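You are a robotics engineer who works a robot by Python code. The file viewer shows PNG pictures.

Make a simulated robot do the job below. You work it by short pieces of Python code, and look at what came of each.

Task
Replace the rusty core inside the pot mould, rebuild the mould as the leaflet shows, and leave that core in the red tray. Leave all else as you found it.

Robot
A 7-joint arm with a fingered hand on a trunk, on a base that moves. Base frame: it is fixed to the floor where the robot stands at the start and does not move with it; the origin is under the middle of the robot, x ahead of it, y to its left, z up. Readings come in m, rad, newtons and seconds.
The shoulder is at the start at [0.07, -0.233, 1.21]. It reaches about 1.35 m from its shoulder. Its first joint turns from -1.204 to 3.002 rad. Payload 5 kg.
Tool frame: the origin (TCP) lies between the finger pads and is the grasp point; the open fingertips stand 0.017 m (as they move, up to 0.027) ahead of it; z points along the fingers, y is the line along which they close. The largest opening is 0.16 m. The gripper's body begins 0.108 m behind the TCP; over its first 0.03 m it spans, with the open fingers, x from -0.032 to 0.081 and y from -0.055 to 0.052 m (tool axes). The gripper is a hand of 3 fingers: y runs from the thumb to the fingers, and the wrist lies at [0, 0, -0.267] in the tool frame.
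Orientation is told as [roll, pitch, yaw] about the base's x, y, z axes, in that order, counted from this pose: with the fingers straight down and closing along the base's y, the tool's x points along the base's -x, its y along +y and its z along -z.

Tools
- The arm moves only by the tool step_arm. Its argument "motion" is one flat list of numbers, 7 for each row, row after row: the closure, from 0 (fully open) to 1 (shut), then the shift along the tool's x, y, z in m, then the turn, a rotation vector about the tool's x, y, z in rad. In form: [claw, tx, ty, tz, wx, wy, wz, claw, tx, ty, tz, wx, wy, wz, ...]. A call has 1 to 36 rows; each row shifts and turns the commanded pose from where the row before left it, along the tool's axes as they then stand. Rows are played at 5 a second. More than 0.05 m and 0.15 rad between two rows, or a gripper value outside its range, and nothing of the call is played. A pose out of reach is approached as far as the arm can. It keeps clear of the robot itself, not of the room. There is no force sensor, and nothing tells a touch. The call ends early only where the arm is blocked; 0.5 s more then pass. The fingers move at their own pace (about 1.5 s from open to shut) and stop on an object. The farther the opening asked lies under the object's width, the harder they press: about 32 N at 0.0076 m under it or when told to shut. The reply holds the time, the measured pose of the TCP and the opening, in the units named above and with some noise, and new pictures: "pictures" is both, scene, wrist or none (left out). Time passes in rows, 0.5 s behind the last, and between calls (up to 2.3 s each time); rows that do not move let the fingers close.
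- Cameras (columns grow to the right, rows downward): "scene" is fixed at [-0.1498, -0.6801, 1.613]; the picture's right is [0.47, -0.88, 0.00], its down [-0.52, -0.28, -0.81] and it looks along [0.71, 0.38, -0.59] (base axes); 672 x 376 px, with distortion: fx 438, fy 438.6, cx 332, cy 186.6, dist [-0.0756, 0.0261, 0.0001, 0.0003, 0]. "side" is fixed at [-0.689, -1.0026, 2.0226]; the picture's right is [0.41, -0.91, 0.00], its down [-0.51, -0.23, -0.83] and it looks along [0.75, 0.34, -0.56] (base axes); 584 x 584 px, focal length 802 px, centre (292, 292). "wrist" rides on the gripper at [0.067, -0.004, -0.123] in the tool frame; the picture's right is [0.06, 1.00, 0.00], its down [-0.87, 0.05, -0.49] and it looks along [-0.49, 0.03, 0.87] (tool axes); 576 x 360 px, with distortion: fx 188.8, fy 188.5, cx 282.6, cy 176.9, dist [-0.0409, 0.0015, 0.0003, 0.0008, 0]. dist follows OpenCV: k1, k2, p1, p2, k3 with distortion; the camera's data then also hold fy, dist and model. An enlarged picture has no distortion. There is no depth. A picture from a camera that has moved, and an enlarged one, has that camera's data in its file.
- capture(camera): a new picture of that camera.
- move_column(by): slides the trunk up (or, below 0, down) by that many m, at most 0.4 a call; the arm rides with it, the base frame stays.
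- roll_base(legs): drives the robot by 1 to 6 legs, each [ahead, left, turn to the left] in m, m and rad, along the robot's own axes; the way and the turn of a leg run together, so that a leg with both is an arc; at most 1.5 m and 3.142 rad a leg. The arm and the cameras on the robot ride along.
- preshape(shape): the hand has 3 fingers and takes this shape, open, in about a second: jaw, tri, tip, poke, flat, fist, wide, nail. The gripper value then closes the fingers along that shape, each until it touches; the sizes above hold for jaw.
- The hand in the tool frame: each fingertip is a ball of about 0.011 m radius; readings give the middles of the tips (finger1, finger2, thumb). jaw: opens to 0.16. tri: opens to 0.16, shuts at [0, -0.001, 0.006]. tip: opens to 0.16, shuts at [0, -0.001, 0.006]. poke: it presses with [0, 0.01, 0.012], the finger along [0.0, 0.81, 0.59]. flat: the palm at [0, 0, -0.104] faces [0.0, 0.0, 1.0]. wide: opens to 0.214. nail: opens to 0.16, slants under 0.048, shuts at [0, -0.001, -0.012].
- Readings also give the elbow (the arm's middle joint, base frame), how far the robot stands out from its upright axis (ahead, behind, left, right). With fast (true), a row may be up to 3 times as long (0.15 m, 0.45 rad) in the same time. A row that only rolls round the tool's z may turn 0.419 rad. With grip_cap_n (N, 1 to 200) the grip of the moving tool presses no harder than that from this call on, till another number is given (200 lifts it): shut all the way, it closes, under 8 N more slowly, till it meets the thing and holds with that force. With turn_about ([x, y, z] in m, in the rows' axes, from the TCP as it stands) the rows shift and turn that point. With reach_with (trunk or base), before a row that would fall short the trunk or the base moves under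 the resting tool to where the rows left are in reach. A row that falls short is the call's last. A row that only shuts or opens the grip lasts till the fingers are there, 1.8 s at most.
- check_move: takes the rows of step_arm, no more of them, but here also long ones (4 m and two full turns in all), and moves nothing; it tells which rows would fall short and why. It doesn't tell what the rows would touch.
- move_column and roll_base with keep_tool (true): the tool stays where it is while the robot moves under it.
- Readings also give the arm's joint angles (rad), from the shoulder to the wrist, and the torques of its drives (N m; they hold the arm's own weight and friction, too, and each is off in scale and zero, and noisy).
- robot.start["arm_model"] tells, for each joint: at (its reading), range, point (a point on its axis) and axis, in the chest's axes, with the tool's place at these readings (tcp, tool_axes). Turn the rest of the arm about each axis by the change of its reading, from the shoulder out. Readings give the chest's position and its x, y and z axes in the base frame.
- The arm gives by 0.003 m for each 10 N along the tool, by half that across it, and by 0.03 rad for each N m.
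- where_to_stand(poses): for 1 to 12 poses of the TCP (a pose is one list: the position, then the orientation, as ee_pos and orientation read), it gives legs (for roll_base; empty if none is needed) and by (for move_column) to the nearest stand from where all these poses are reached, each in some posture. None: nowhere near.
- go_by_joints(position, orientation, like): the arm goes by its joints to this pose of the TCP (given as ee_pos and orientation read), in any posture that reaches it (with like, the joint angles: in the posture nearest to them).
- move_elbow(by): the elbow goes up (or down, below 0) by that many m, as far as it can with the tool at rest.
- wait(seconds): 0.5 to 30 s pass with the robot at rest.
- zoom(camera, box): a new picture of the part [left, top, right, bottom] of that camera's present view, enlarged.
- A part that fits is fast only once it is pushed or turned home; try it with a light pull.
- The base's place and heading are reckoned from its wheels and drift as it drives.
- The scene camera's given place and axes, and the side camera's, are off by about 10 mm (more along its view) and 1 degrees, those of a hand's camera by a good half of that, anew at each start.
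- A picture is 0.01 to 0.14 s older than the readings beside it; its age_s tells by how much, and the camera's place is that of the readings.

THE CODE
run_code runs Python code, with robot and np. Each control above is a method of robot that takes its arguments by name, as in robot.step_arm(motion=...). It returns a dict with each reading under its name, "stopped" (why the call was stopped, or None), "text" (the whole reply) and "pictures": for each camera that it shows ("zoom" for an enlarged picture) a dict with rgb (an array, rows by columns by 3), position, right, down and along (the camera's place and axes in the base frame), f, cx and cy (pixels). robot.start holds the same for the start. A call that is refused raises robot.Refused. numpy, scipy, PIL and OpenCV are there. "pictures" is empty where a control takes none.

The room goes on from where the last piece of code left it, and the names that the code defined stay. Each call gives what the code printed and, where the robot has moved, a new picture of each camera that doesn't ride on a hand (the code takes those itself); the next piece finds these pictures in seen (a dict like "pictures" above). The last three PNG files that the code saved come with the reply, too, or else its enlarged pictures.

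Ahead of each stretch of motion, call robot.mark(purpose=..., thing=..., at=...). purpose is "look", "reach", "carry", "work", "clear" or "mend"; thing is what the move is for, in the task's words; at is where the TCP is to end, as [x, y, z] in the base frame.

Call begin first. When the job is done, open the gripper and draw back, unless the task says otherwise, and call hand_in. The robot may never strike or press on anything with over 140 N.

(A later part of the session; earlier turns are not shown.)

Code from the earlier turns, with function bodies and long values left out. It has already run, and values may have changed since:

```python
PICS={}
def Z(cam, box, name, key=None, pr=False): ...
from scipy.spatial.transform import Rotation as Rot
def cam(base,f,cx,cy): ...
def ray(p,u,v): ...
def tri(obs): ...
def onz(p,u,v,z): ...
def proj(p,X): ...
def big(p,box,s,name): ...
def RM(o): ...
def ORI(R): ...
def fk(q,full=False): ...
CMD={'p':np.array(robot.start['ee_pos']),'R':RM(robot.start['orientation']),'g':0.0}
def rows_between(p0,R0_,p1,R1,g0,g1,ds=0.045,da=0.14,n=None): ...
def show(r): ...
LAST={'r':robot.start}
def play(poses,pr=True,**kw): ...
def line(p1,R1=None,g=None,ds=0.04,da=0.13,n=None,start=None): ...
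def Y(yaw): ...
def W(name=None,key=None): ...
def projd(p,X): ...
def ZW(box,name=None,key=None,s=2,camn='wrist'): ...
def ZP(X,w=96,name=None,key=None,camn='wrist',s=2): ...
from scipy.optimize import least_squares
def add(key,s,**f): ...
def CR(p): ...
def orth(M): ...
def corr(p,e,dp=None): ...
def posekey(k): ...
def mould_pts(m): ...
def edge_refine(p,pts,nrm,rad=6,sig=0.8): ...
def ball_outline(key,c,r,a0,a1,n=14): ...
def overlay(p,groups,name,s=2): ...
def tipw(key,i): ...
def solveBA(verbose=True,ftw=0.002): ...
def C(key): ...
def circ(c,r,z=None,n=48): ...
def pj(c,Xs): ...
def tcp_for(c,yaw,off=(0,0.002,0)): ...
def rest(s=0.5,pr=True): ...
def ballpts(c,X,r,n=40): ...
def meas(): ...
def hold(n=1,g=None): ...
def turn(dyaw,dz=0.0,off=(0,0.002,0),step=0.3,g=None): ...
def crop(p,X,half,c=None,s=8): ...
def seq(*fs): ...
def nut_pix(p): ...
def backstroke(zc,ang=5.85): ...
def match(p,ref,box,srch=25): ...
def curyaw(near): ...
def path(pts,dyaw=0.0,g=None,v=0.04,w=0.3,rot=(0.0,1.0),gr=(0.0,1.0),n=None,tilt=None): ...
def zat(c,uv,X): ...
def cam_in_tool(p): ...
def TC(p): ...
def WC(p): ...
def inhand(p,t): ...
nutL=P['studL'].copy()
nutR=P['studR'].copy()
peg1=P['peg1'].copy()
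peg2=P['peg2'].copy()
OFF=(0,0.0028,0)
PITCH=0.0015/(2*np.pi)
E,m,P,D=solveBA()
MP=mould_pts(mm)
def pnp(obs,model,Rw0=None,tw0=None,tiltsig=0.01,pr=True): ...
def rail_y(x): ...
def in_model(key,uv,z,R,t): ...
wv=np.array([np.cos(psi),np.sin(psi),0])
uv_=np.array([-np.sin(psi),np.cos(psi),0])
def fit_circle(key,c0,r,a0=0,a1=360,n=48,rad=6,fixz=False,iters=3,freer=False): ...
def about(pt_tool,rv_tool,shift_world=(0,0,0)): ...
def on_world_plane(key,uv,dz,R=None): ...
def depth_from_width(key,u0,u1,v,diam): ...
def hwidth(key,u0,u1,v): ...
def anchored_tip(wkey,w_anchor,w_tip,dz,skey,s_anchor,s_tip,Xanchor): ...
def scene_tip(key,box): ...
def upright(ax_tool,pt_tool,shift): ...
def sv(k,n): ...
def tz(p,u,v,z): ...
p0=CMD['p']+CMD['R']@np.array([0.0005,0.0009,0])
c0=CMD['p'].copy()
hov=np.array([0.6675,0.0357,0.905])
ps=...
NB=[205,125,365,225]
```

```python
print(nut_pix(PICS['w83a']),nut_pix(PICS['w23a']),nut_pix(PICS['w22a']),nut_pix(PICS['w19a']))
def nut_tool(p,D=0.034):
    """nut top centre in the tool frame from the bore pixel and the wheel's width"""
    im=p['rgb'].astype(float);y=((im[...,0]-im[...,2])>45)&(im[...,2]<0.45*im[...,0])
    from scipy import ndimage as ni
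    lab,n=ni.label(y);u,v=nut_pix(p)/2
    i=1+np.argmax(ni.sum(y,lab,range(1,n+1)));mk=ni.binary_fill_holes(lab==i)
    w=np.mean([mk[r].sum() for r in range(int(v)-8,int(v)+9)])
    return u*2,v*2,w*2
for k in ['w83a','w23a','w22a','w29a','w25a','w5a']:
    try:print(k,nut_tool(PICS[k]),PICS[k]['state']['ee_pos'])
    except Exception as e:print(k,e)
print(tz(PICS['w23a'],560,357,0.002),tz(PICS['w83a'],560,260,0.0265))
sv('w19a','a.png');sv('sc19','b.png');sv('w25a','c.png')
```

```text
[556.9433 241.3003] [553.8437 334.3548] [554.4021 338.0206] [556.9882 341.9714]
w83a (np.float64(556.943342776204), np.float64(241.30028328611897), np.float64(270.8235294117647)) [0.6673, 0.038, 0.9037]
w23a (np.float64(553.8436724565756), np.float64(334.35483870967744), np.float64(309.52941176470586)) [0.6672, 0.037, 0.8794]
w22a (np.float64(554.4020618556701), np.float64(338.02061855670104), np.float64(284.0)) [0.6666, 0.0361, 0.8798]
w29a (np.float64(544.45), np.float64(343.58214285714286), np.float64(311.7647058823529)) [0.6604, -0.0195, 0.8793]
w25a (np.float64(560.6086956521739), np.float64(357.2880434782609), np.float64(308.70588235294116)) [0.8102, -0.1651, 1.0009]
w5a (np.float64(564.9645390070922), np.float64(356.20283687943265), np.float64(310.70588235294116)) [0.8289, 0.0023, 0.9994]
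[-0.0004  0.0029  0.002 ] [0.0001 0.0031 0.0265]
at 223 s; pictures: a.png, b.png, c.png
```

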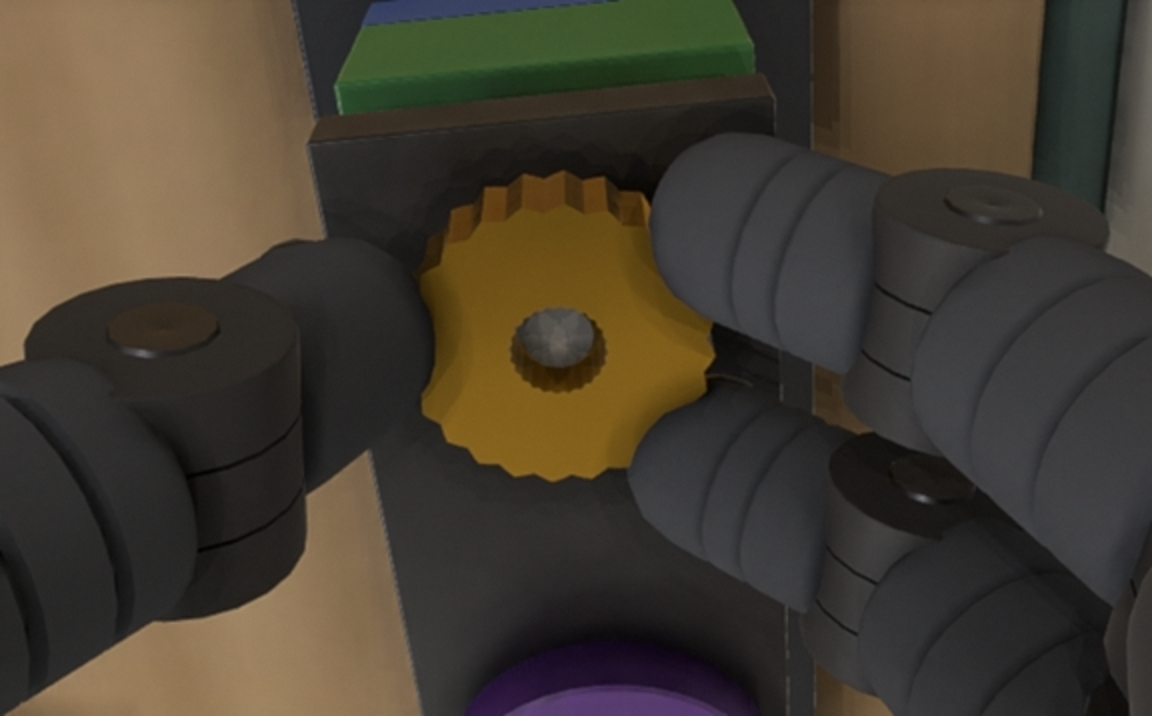

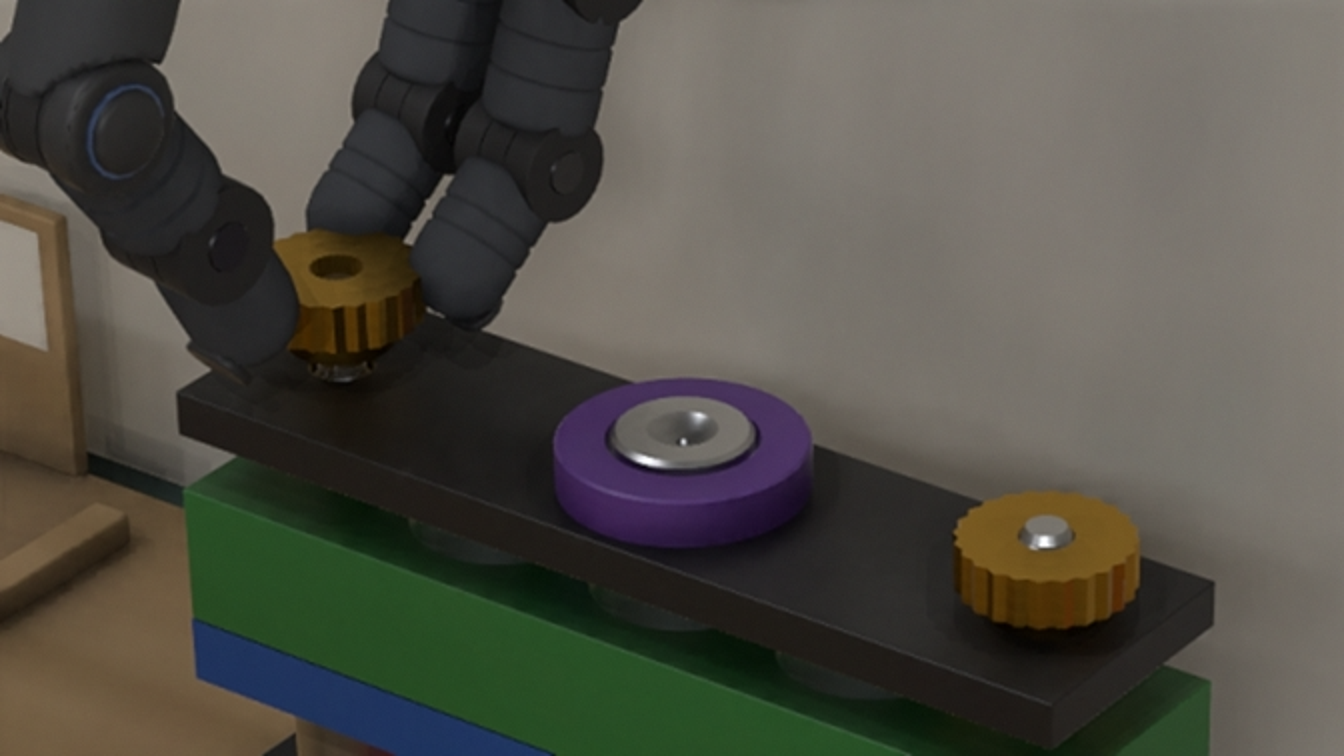

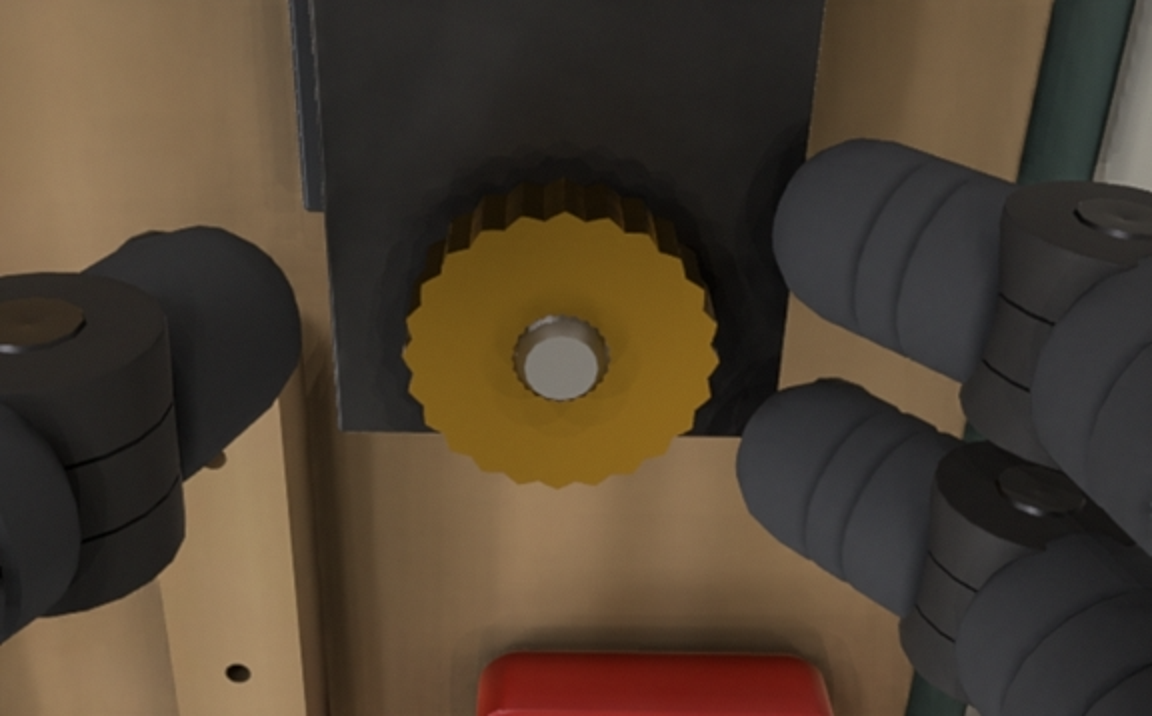

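```python
tgt=CMD['p']+CMD['R']@np.array([0.0003,0.0002,0]);tgt[2]=0.8797
play(seq(lambda:path([tgt],g=0.70,v=0.012),lambda:hold(1,1.0)),grip_cap_n=25)
rest(0.5)
ZW(NB,'a.png','w84a');sv('w22a','b.png')
```

```text
t 225.2 pos [0.6675 0.0372 0.8798] ori [-0.002, -0.001, 1.465] gap 0.0252 stopped None
  err mm [0.2 1.8 0.1] rot err [ 0.0008 -0.0021 -0.005 ]
  tips [[0.0144, 0.022, 0.0058], [-0.0146, 0.0232, 0.0063], [0.0003, -0.0223, 0.0039]] 
  q [1.988, 0.26, -2.04, 1.939, -1.101, 0.246, 0.18] tau [51.52, -0.2, 15.46, -3.39, -0.36, -0.37, -0.11] base [-0.0022, -0.0044, -0.003] chest [0.0064, -0.0031, 1.21]
t 225.7 pos [0.6675 0.0371 0.8798] ori [-0.002, -0.001, 1.465] gap 0.0249 stopped None
  err mm [0.2 1.7 0.1] rot err [ 0.0008 -0.0021 -0.005 ]
  tips [[0.0144, 0.022, 0.0058], [-0.0146, 0.0232, 0.0063], [-0.0003, -0.0223, 0.0039]] 
  q [1.988, 0.26, -2.04, 1.939, -1.101, 0.246, 0.18] tau [50.95, -0.78, 16.22, -3.11, -0.35, -0.25, -0.16] base [-0.0022, -0.0044, -0.003] chest [0.0064, -0.0031, 1.21]
at 226 s; pictures: scene, side, a.png, b.png
```

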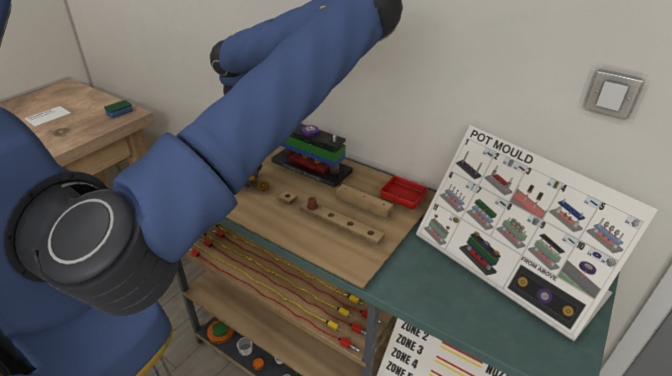

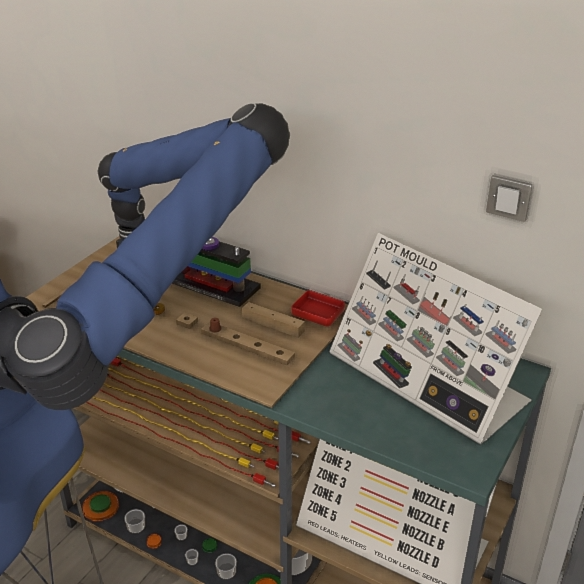

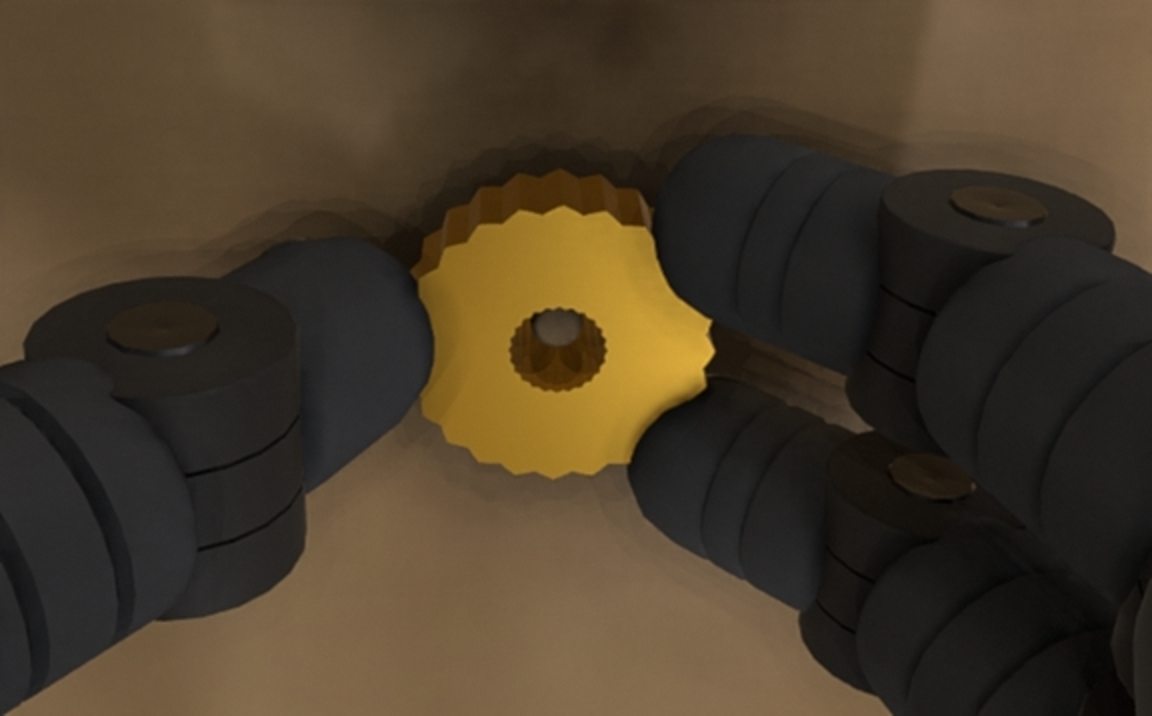

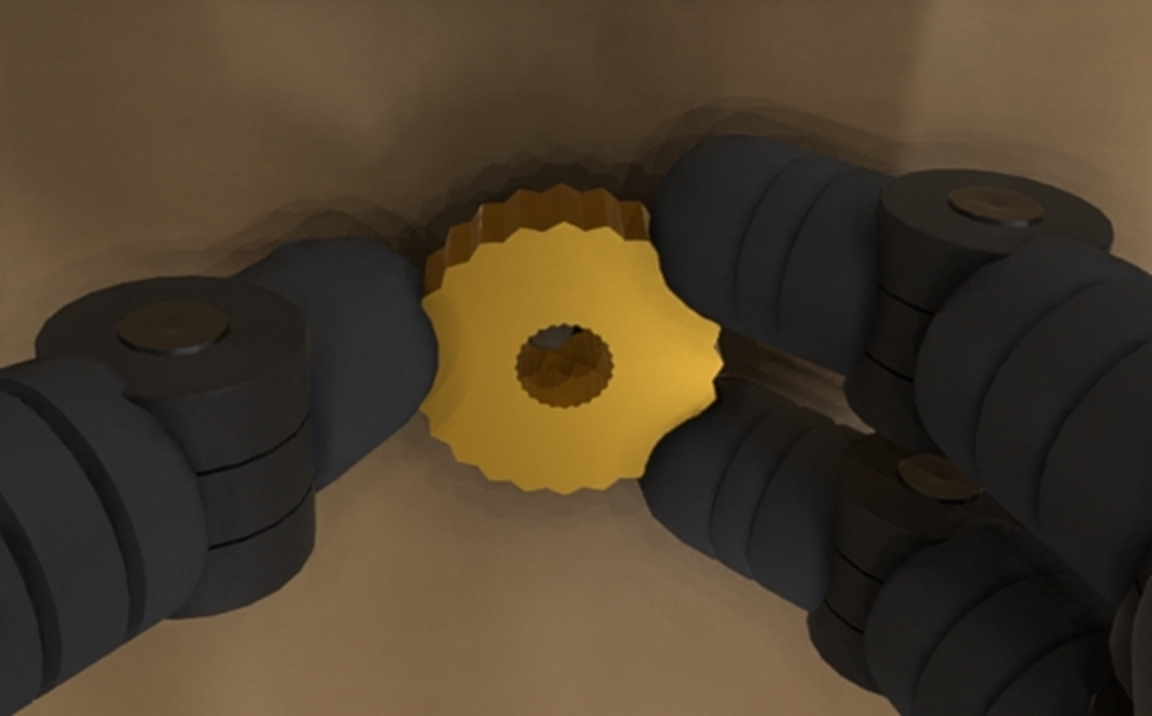

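```python
c0=CMD['p'].copy()
tgt=np.array([0.8294,0.0041,1.025])
robot.mark(purpose='carry',thing='left brass nut of the mould',at=[0.8294,0.0041,1.006])
ps=path([c0+[0,0,.03],c0+[0.005,-0.001,.11],[0.75,0.02,1.065],tgt+[-0.008,0.002,.04],tgt],dyaw=4.45-1.47,v=0.035,w=0.33,rot=(0.15,0.92))
print(len(ps));print(np.array([np.r_[p,ORI(R)[2]] for p,R,_ in ps]).round(3))
play(ps,fast=True);rest(0.6)
ZW(NB,'a.png','w85a');ZW([275,100,345,150],'b.png','sc85',camn='scene');ZW([215,135,355,300],'c.png','w85b')
```

```text
16
[[ 0.667  0.035  0.889  1.47 ]
 [ 0.668  0.035  0.902  1.47 ]
 [ 0.668  0.035  0.919  1.534]
 [ 0.669  0.035  0.939  1.695]
 [ 0.671  0.035  0.961  1.913]
 [ 0.679  0.033  0.984  2.174]
 [ 0.692  0.031  1.005  2.468]
 [ 0.708  0.028  1.025  2.781]
 [ 0.728  0.024  1.042  3.101]
 [ 0.748  0.02   1.055 -2.868]
 [ 0.771  0.016  1.063 -2.571]
 [ 0.792  0.012  1.065 -2.305]
 [ 0.811  0.008  1.058 -2.082]
 [ 0.822  0.006  1.046 -1.913]
 [ 0.827  0.005  1.034 -1.833]
 [ 0.829  0.004  1.025 -1.833]]
t 229.4 pos [0.8286 0.0049 1.0258] ori [0.002, 0.001, -1.842] gap 0.0249 stopped None
  err mm [-0.8  0.8  0.8] rot err [ 0.0004 -0.0022 -0.0088]
  tips [[0.0158, 0.0222, 0.0058], [-0.0149, 0.0221, 0.0068], [-0.0003, -0.0223, 0.0039]] 
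  q [2.314, 0.093, -2.431, 1.593, -0.782, 0.717, -2.976] tau [53.48, 2.69, 11.46, -10.37, -0.16, -0.35, -0.17] base [-0.0022, -0.0044, -0.003] chest [0.0067, -0.0024, 1.2082]
t 230.0 pos [0.8285 0.0052 1.026 ] ori [0.002, 0.001, -1.843] gap 0.0249 stopped None
  err mm [-0.9  1.1  1. ] rot err [ 0.0004 -0.0022 -0.0098]
  tips [[0.0158, 0.0222, 0.0058], [-0.0149, 0.0221, 0.0068], [-0.0003, -0.0223, 0.0039]] 
  q [2.314, 0.093, -2.431, 1.593, -0.782, 0.717, -2.974] tau [53.85, 2.22, 10.9, -10.14, -0.3, -0.33, -0.15] base [-0.0022, -0.0044, -0.003] chest [0.0065, -0.0023, 1.2082]
at 230 s; pictures: scene, side, a.png, b.png, c.png
```

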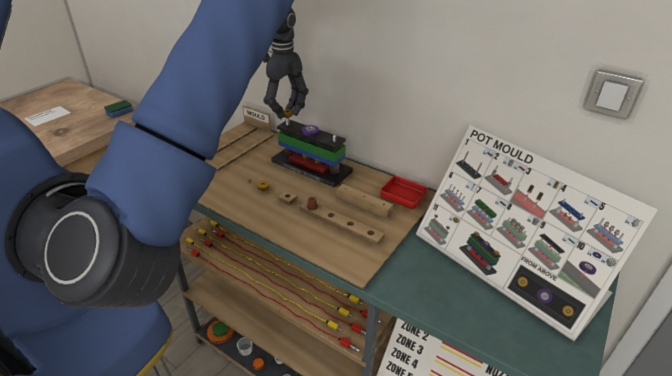

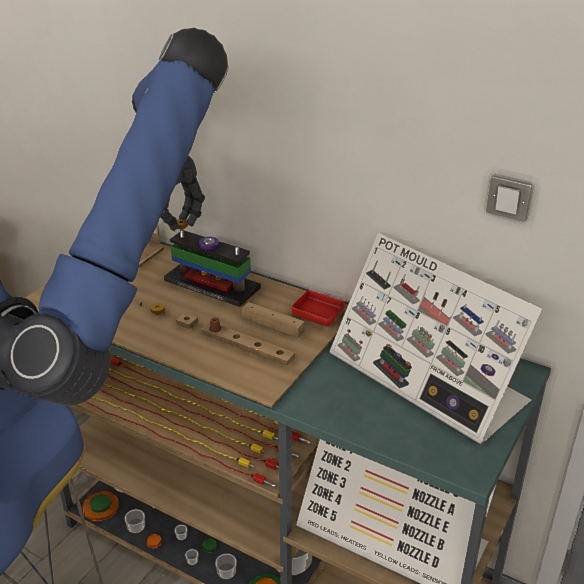

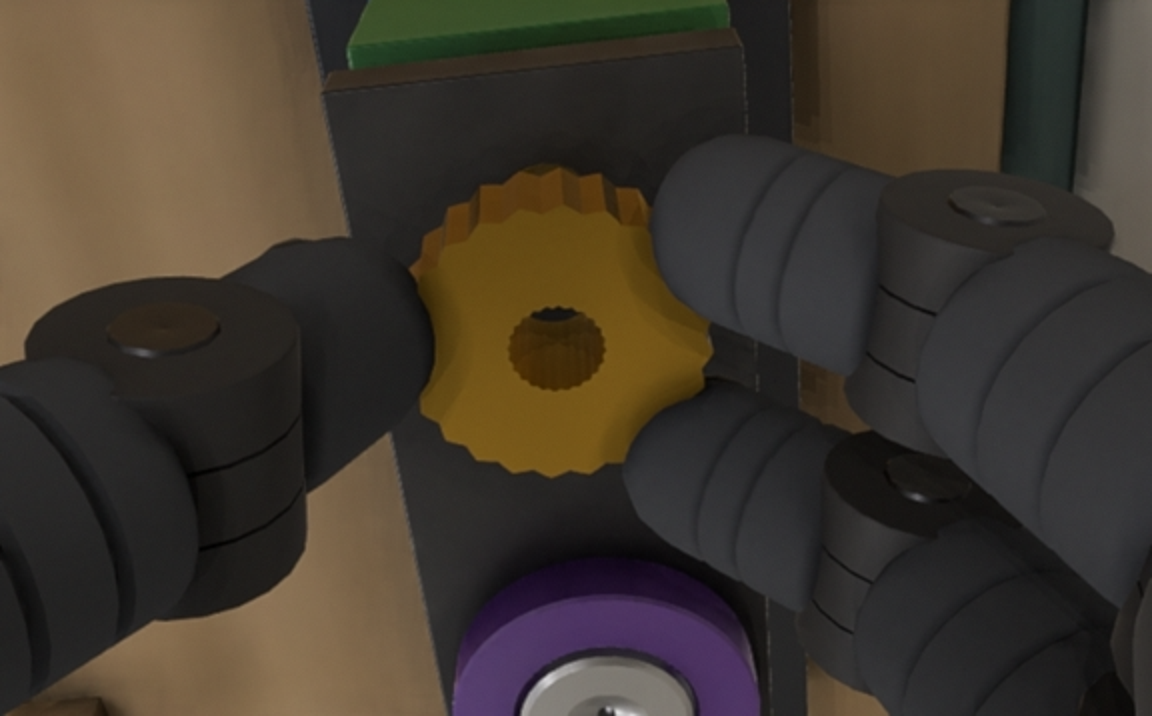

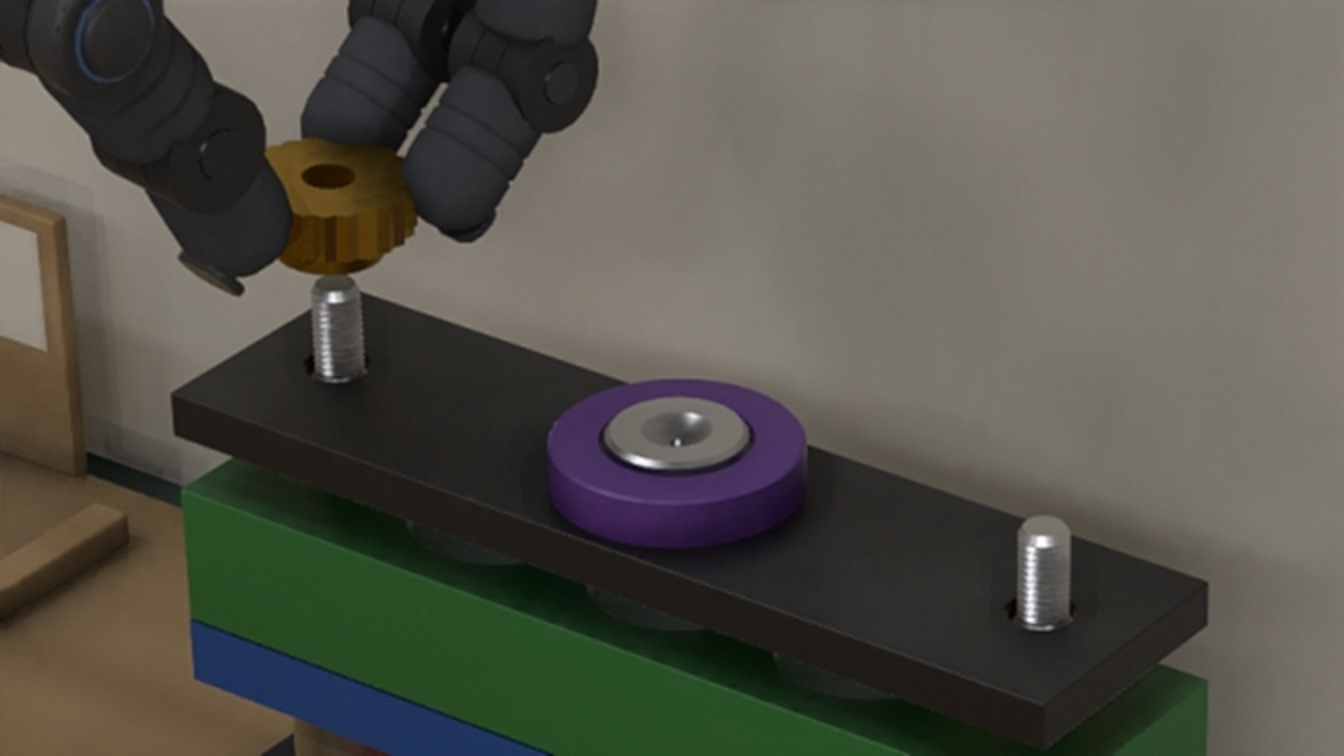

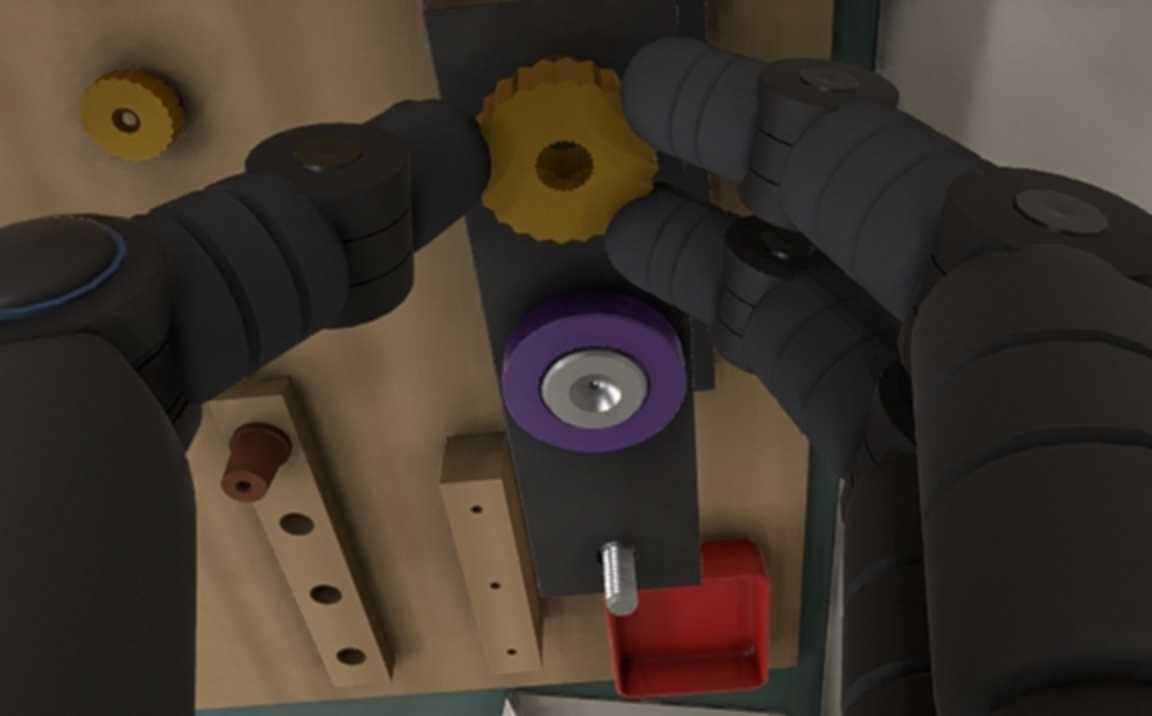

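```python
def joint_off(kw_new,pts_new,kw_ref,pts_ref,names,sc_new,b_new,b_ref,nutw,plate_shift=(0,0,0),nut_new=None,nut_ref=None):
    """hand translation (world) new vs ref from wrist features, and nut shift from the scene bore pixel"""
    Rw=Rot.from_rotvec([0,0,m[2]]).as_matrix();X=[Rw@MP[n]+np.array([m[0],m[1],0]) for n in names]
    def solve(k,pts,sh):
        p=PICS[k];R=p['cmd']['R'];p0=p['cmd']['p']
        def res(x):
            R1=Rot.from_rotvec(x[3:]).as_matrix()@R
            return np.r_[np.ravel([proj(TC(p),R1.T@(Xi+sh-p0-x[:3]))*2-np.array(uv) for Xi,uv in zip(X,pts)])/1.0,x[3:5]/0.002,x[5]/0.02]
        so=least_squares(res,np.zeros(6),x_scale=0.01);print(k,'res',so.fun.round(1),'x',(so.x*1000).round(2));return p0+so.x[:3],Rot.from_rotvec(so.x[3:]).as_matrix()@R
    pn,Rn=solve(kw_new,pts_new,np.array(plate_shift));pr,Rr=solve(kw_ref,pts_ref,np.zeros(3))
    nn=pn+Rn@tz(PICS[kw_new],*nut_new,0.003);nr=pr+Rr@tz(PICS[kw_ref],*nut_ref,0.003)
    print('nut new',nn.round(4),'ref',nr.round(4),'diff mm',((nn-nr)*1000).round(2))
    sc=corr(PICS[sc_new],E['scene'])
    print('scene predicted shift',((proj(sc,nn)-proj(sc,nr))*2).round(1),'seen',np.array(b_new)-b_ref)
    return nn,nr
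U3=np.r_[uv_[:2],0];W3=np.r_[wv[:2],0]
nn,nr=joint_off('w85a',[(326,91),(742,43)],'w19a',[(309,143),(774,96)],['tp_fl','tp_bl'],'sc85',(328,176),(335,266),None,plate_shift=0.0006*U3-0.0006*W3,nut_new=(557,348),nut_ref=(559,350))
nn,nr=joint_off('w85a',[(348,42),(727,0+2)],'w19a',[(336,83),(753,43)],['g_fl','g_bl'],'sc85',(328,176),(335,266),None,plate_shift=0.0003*U3-0.0002*W3,nut_new=(557,348),nut_ref=(559,350))
ZW([240,110,325,150],'a.png','w85c')
ZW([277,105,297,130],'b.png','sc85z',camn='scene')
```

```text
w85a res [-0.  -0.1  0.   0.1 -0.  -0.  -0.6] x [  0.77   0.07   2.8   -0.    -0.04 -12.69]
w19a res [-0. -0.  0.  0. -0. -0. -0.] x [ 0.5  -0.37 -4.98 -0.   -0.   -0.47]
nut new [0.8326 0.0036 1.0248] ref [0.8325 0.003  1.0038] diff mm [ 0.11  0.66 20.98]
scene predicted shift [ -8.  -97.6] seen [ -7 -90]
w85a res [-0.  -0.   0.   0.  -0.  -0.  -0.1] x [ 0.79 -1.08  0.15 -0.   -0.   -1.65]
w19a res [ 0.   0.  -0.  -0.   0.   0.   0.3] x [ 0.13 -1.12 -6.6   0.    0.02  6.36]
nut new [0.8327 0.0025 1.0221] ref [0.8322 0.0022 1.0022] diff mm [ 0.51  0.27 19.95]
scene predicted shift [ -4.9 -93.1] seen [ -7 -90]
at 230 s; pictures: a.png, b.png
```

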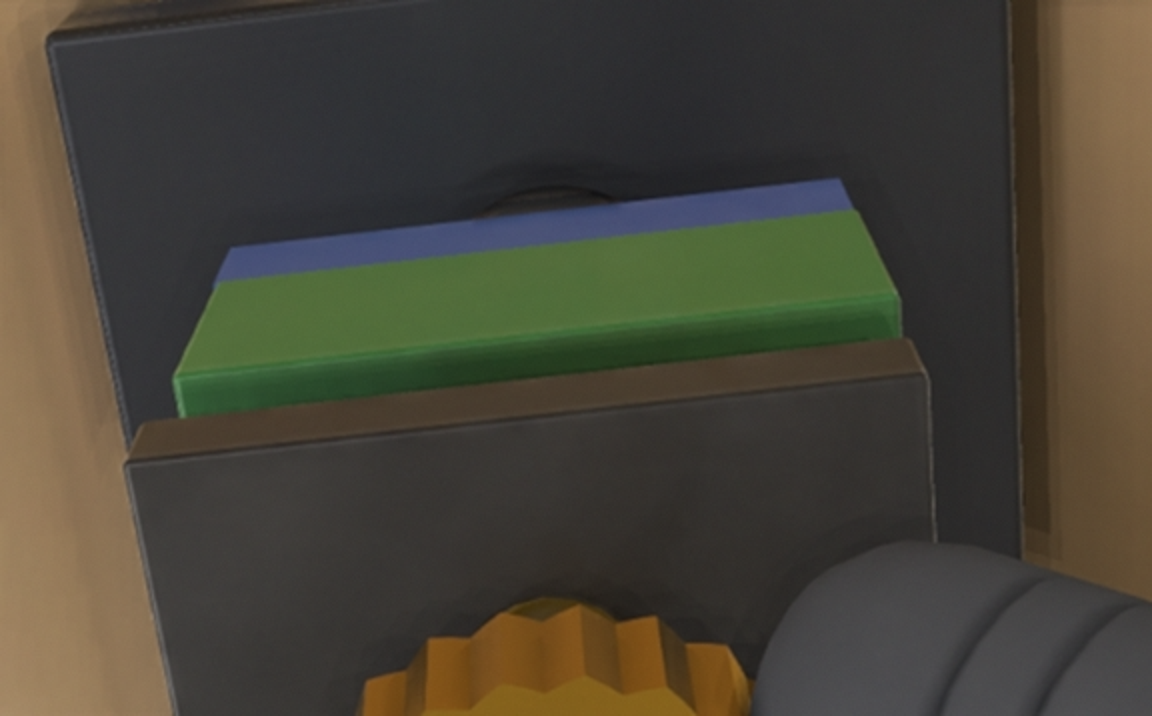

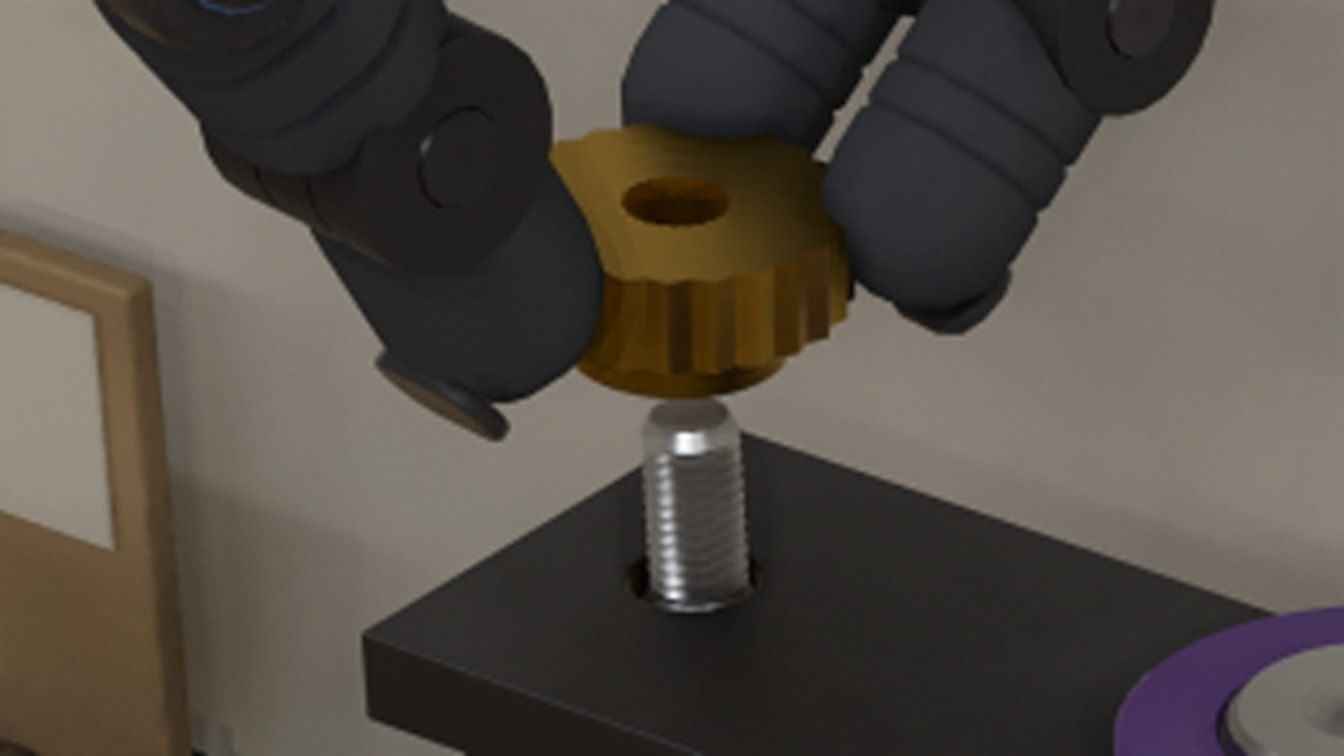

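```python
p0=CMD['p']+np.array([0.0,-0.0005,0])
ps=[(np.array([p0[0],p0[1],z]),CMD['R'],1.0) for z in (1.023,1.0205,1.018,1.0155,1.013)]
play(ps);rest(0.5)
ZW(NB,'a.png','w86a');ZW([275,100,345,150],'b.png','sc86',camn='scene')
```

```text
t 231.3 pos [0.8294 0.0035 1.0129] ori [0.0, 0.002, -1.835] gap 0.0249 stopped None
  err mm [ 0.  -0.1 -0.1] rot err [ 0.0019 -0.0005 -0.0018]
  tips [[0.0158, 0.0222, 0.0058], [-0.0149, 0.0221, 0.0068], [-0.0003, -0.0223, 0.0039]] 
  q [2.3, 0.094, -2.435, 1.597, -0.773, 0.702, -2.978] tau [54.4, 2.75, 11.42, -10.58, -0.18, -0.51, -0.19] base [-0.0022, -0.0044, -0.003] chest [0.0065, -0.0023, 1.2082]
t 231.8 pos [0.8293 0.0035 1.0131] ori [0.0, 0.003, -1.835] gap 0.0249 stopped None
  err mm [-0.1 -0.1  0.1] rot err [ 0.0029 -0.0008 -0.0018]
  tips [[0.0158, 0.0222, 0.0058], [-0.0149, 0.0221, 0.0068], [-0.0003, -0.0223, 0.0039]] 
  q [2.3, 0.094, -2.433, 1.597, -0.773, 0.702, -2.978] tau [53.85, 2.62, 10.87, -10.66, -0.08, -0.25, -0.22] base [-0.0022, -0.0044, -0.003] chest [0.0065, -0.0023, 1.2082]
at 232 s; pictures: scene, side, a.png, b.png
```

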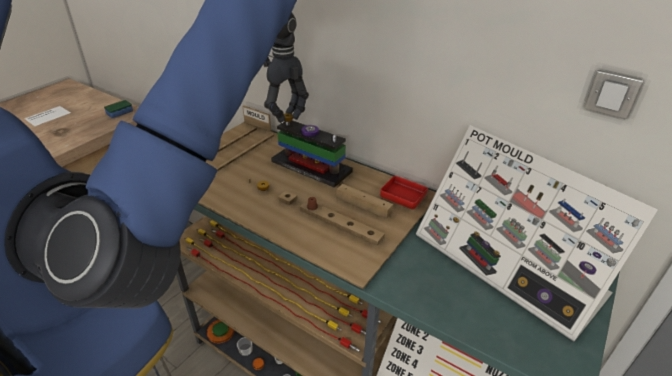

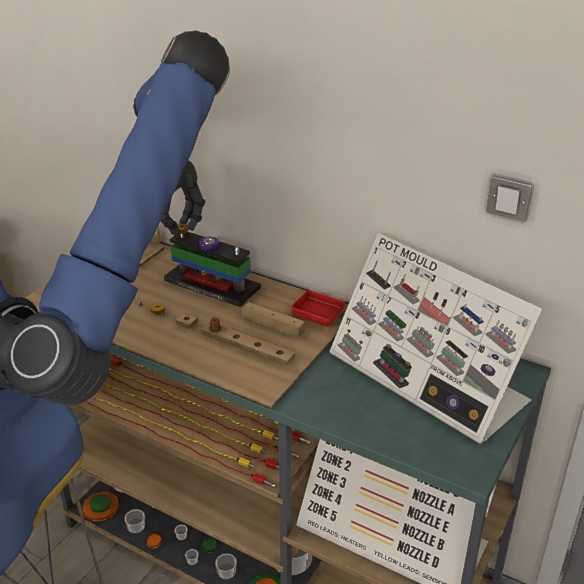

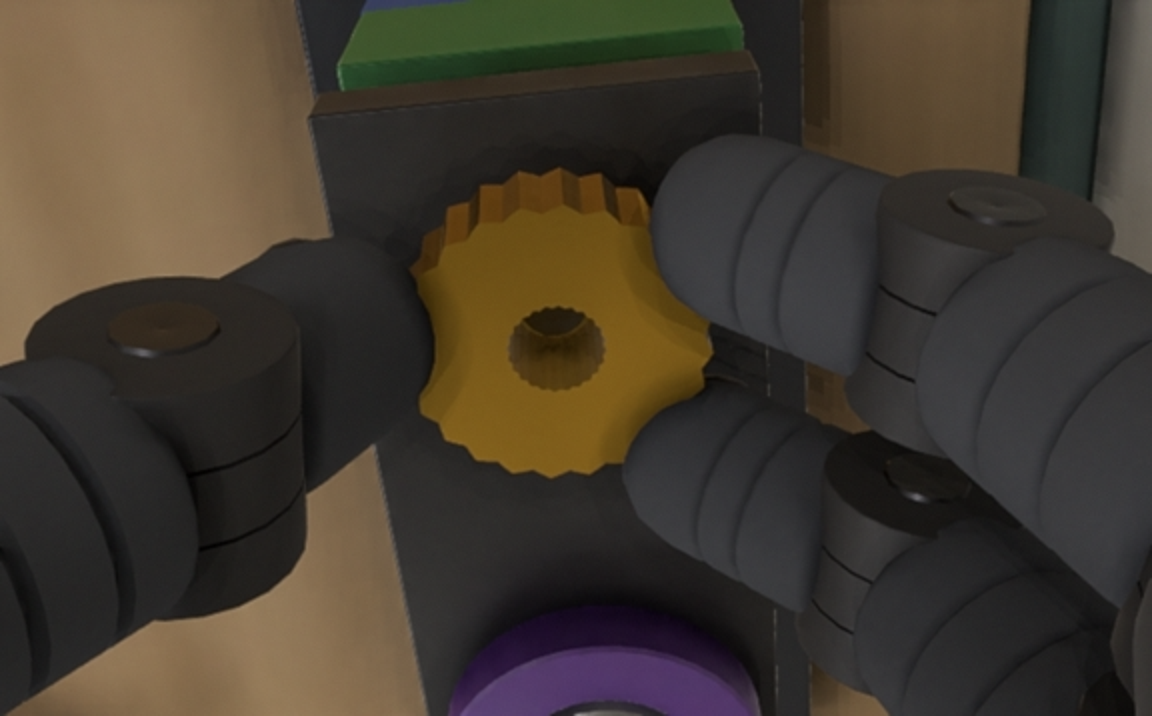

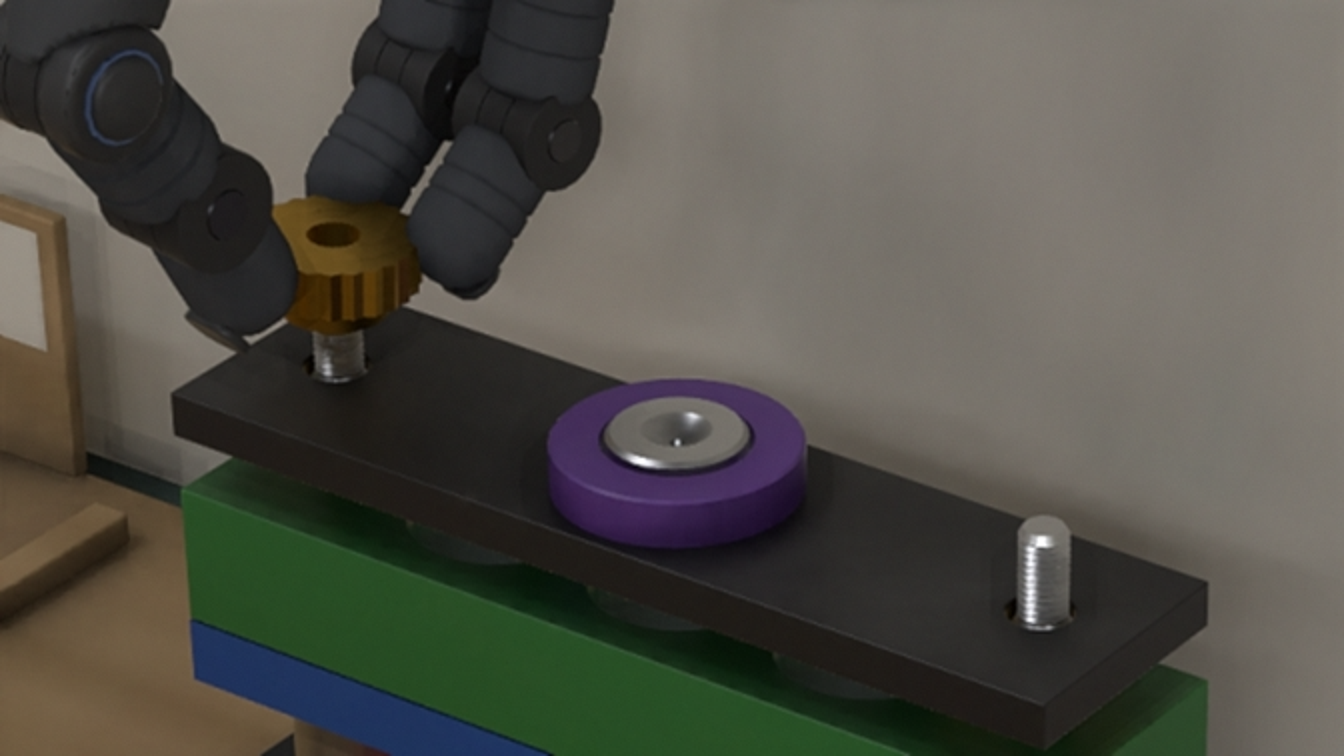

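```python
p0=CMD['p'].copy()
ps=[(np.array([p0[0],p0[1],z]),CMD['R'],1.0) for z in (1.0105,1.008,1.0055,1.004,1.003)]
play(ps);rest(0.5)
print('centre',CMD['p']+CMD['R']@np.array(OFF))
ZW(NB,'a.png','w87a');ZW([275,100,345,150],'b.png','sc87',camn='scene')
```

```text
t 232.9 pos [0.8295 0.0037 1.0062] ori [0.001, 0.002, -1.835] gap 0.0241 stopped None
  err mm [0.1 0.1 3.2] rot err [ 0.0017 -0.0015 -0.0018]
  tips [[0.0158, 0.0222, 0.0058], [-0.0143, 0.0208, 0.0062], [-0.0001, -0.0236, 0.005]] 
  q [2.292, 0.091, -2.435, 1.597, -0.771, 0.693, -2.976] tau [49.38, 0.17, 10.27, -9.44, 0.92, -0.66, -0.27] base [-0.0022, -0.0044, -0.003] chest [0.005, -0.0036, 1.2094]
t 233.4 pos [0.8295 0.0037 1.0062] ori [0.001, 0.002, -1.835] gap 0.0241 stopped None
  err mm [0.1 0.1 3.2] rot err [ 0.0017 -0.0015 -0.0018]
  tips [[0.0158, 0.0222, 0.0058], [-0.0143, 0.0208, 0.0062], [-0.0001, -0.0236, 0.005]] 
  q [2.292, 0.091, -2.435, 1.595, -0.771, 0.693, -2.976] tau [48.8, 0.04, 10.85, -9.51, 0.88, -0.54, -0.21] base [-0.0022, -0.0044, -0.003] chest [0.0049, -0.0037, 1.2093]
centre [0.8321 0.0029 1.003 ]
at 233 s; pictures: scene, side, a.png, b.png
```

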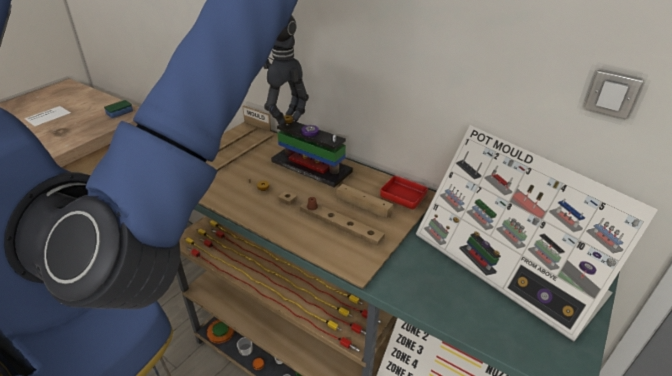

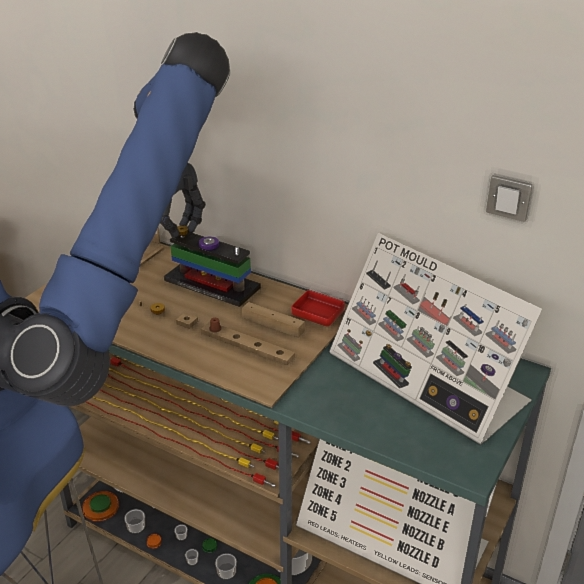

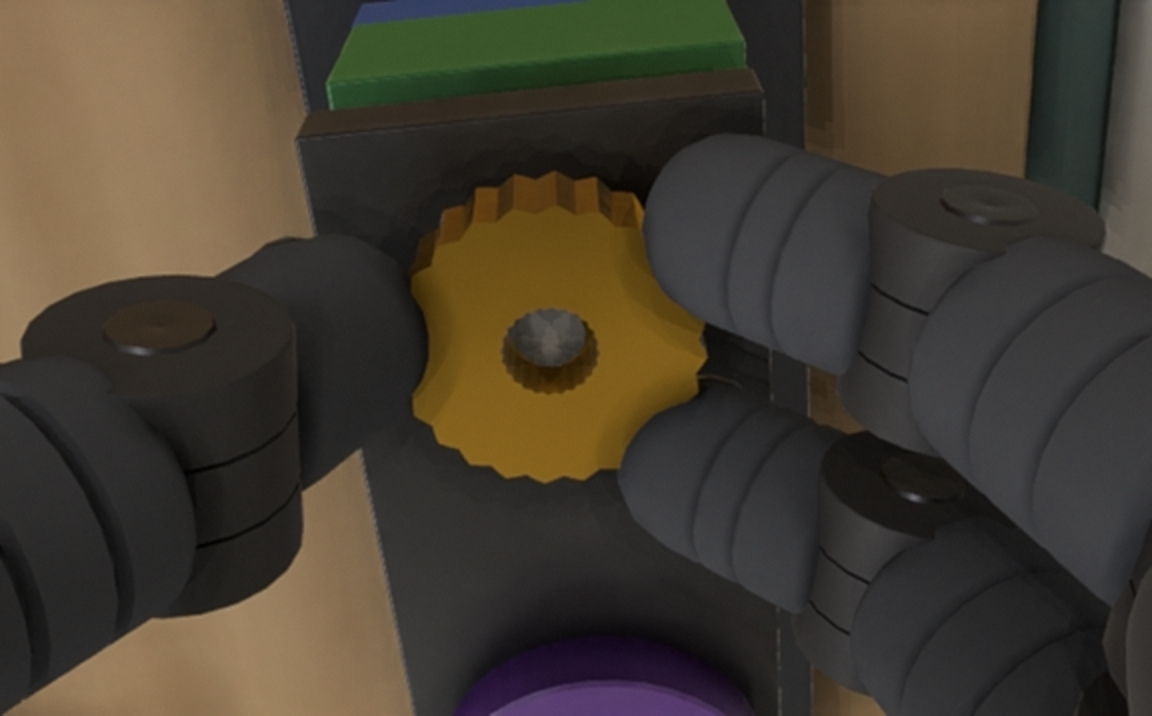

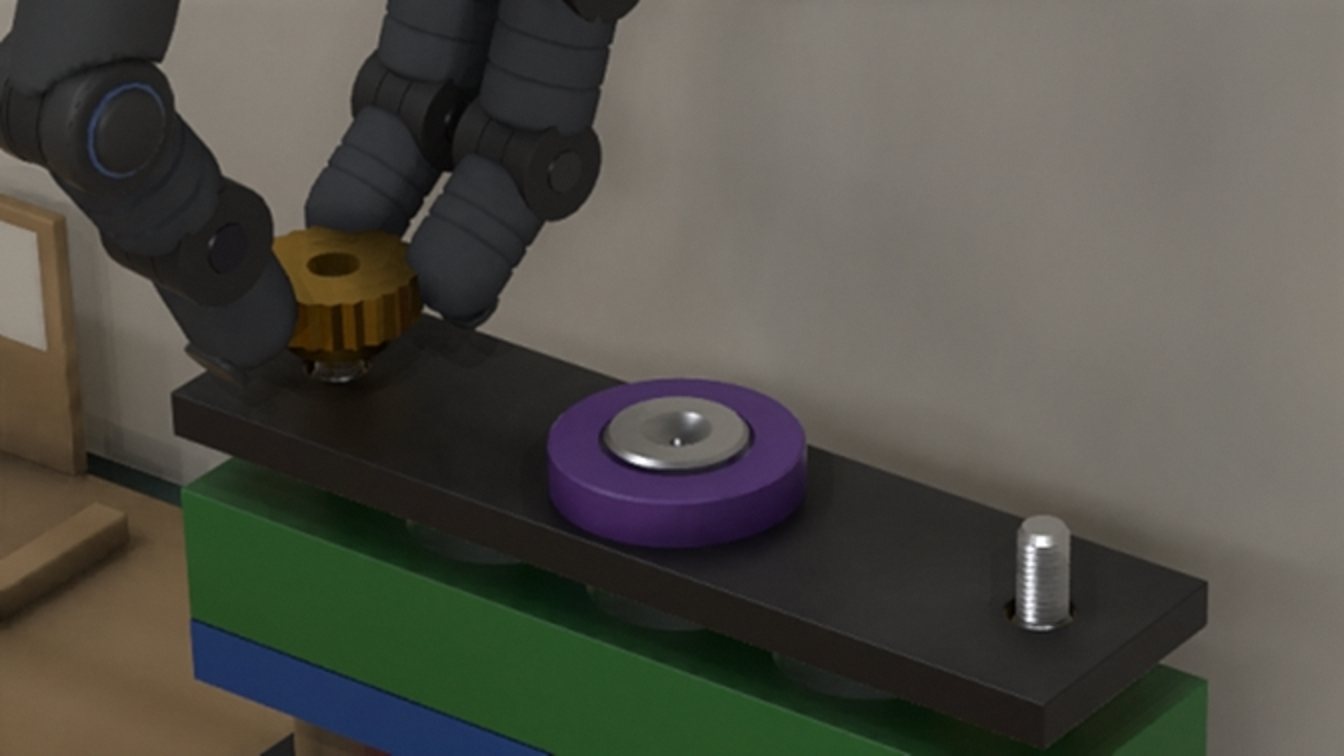

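```python
robot.mark(purpose='work',thing='left brass nut of the mould',at=[0.8323,0.0026,1.0])
def screw(y1,z1,c,step=0.39,g=None):
    """turn to yaw y1 about the nut's axis, easing that axis to c (xy) and the height to z1"""
    y0=curyaw(CUR['yaw']);n=int(np.ceil(abs(y1-y0)/step-1e-9));c0=CMD['p']+CMD['R']@np.array(OFF);c1=np.array([c[0],c[1],z1]);out=[]
    for i in range(1,n+1):
        R=Y(y0+(y1-y0)*i/n);cc=c0+(c1-c0)*i/n;cc[:2]=c0[:2]+(c1-c0)[:2]*min(1,i/4)
        out.append((cc-R@np.array(OFF),R,CMD['g'] if g is None else g))
    CUR['yaw']=y1
    return out
CUR={'yaw':4.45}
cL=np.array([0.8320,0.0026])
ps=screw(-1.4,1.0025,cL)
print(max(np.linalg.norm(a[0]-b[0]) for a,b in zip(ps[1:],ps[:-1])))
play(ps);rest(0.5)
ZW(NB,'a.png','w88a');ZW([275,100,345,150],'b.png','sc88',camn='scene')
```

```text
0.0010856044641343883
t 237.1 pos [0.829  0.0018 1.0054] ori [0.004, -0.001, -1.404] gap 0.024 stopped None
  err mm [-0.2 -0.3  2.9] rot err [-0.0003 -0.0041 -0.004 ]
  tips [[0.0158, 0.0222, 0.0058], [-0.0152, 0.0229, 0.0059], [-0.0001, -0.0236, 0.005]] 
  q [1.969, 0.276, -1.869, 1.506, -1.412, 0.38, 2.611] tau [54.3, -1.52, 15.67, -2.45, -0.49, 0.29, -0.2] base [-0.0022, -0.0044, -0.003] chest [0.0052, -0.0028, 1.2087]
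t 237.6 pos [0.829  0.0019 1.0054] ori [0.007, -0.001, -1.409] gap 0.024 stopped None
  err mm [-0.2 -0.2  2.9] rot err [ 0.0002 -0.0071 -0.009 ]
  tips [[0.0158, 0.0222, 0.0058], [-0.0152, 0.0229, 0.0059], [-0.0001, -0.0236, 0.005]] 
  q [1.967, 0.276, -1.868, 1.508, -1.412, 0.38, 2.616] tau [54.67, -2.43, 15.11, -2.55, -0.25, 0.35, -0.04] base [-0.0022, -0.0044, -0.003] chest [0.0054, -0.0031, 1.2087]
at 238 s; pictures: scene, side, a.png, b.png
```

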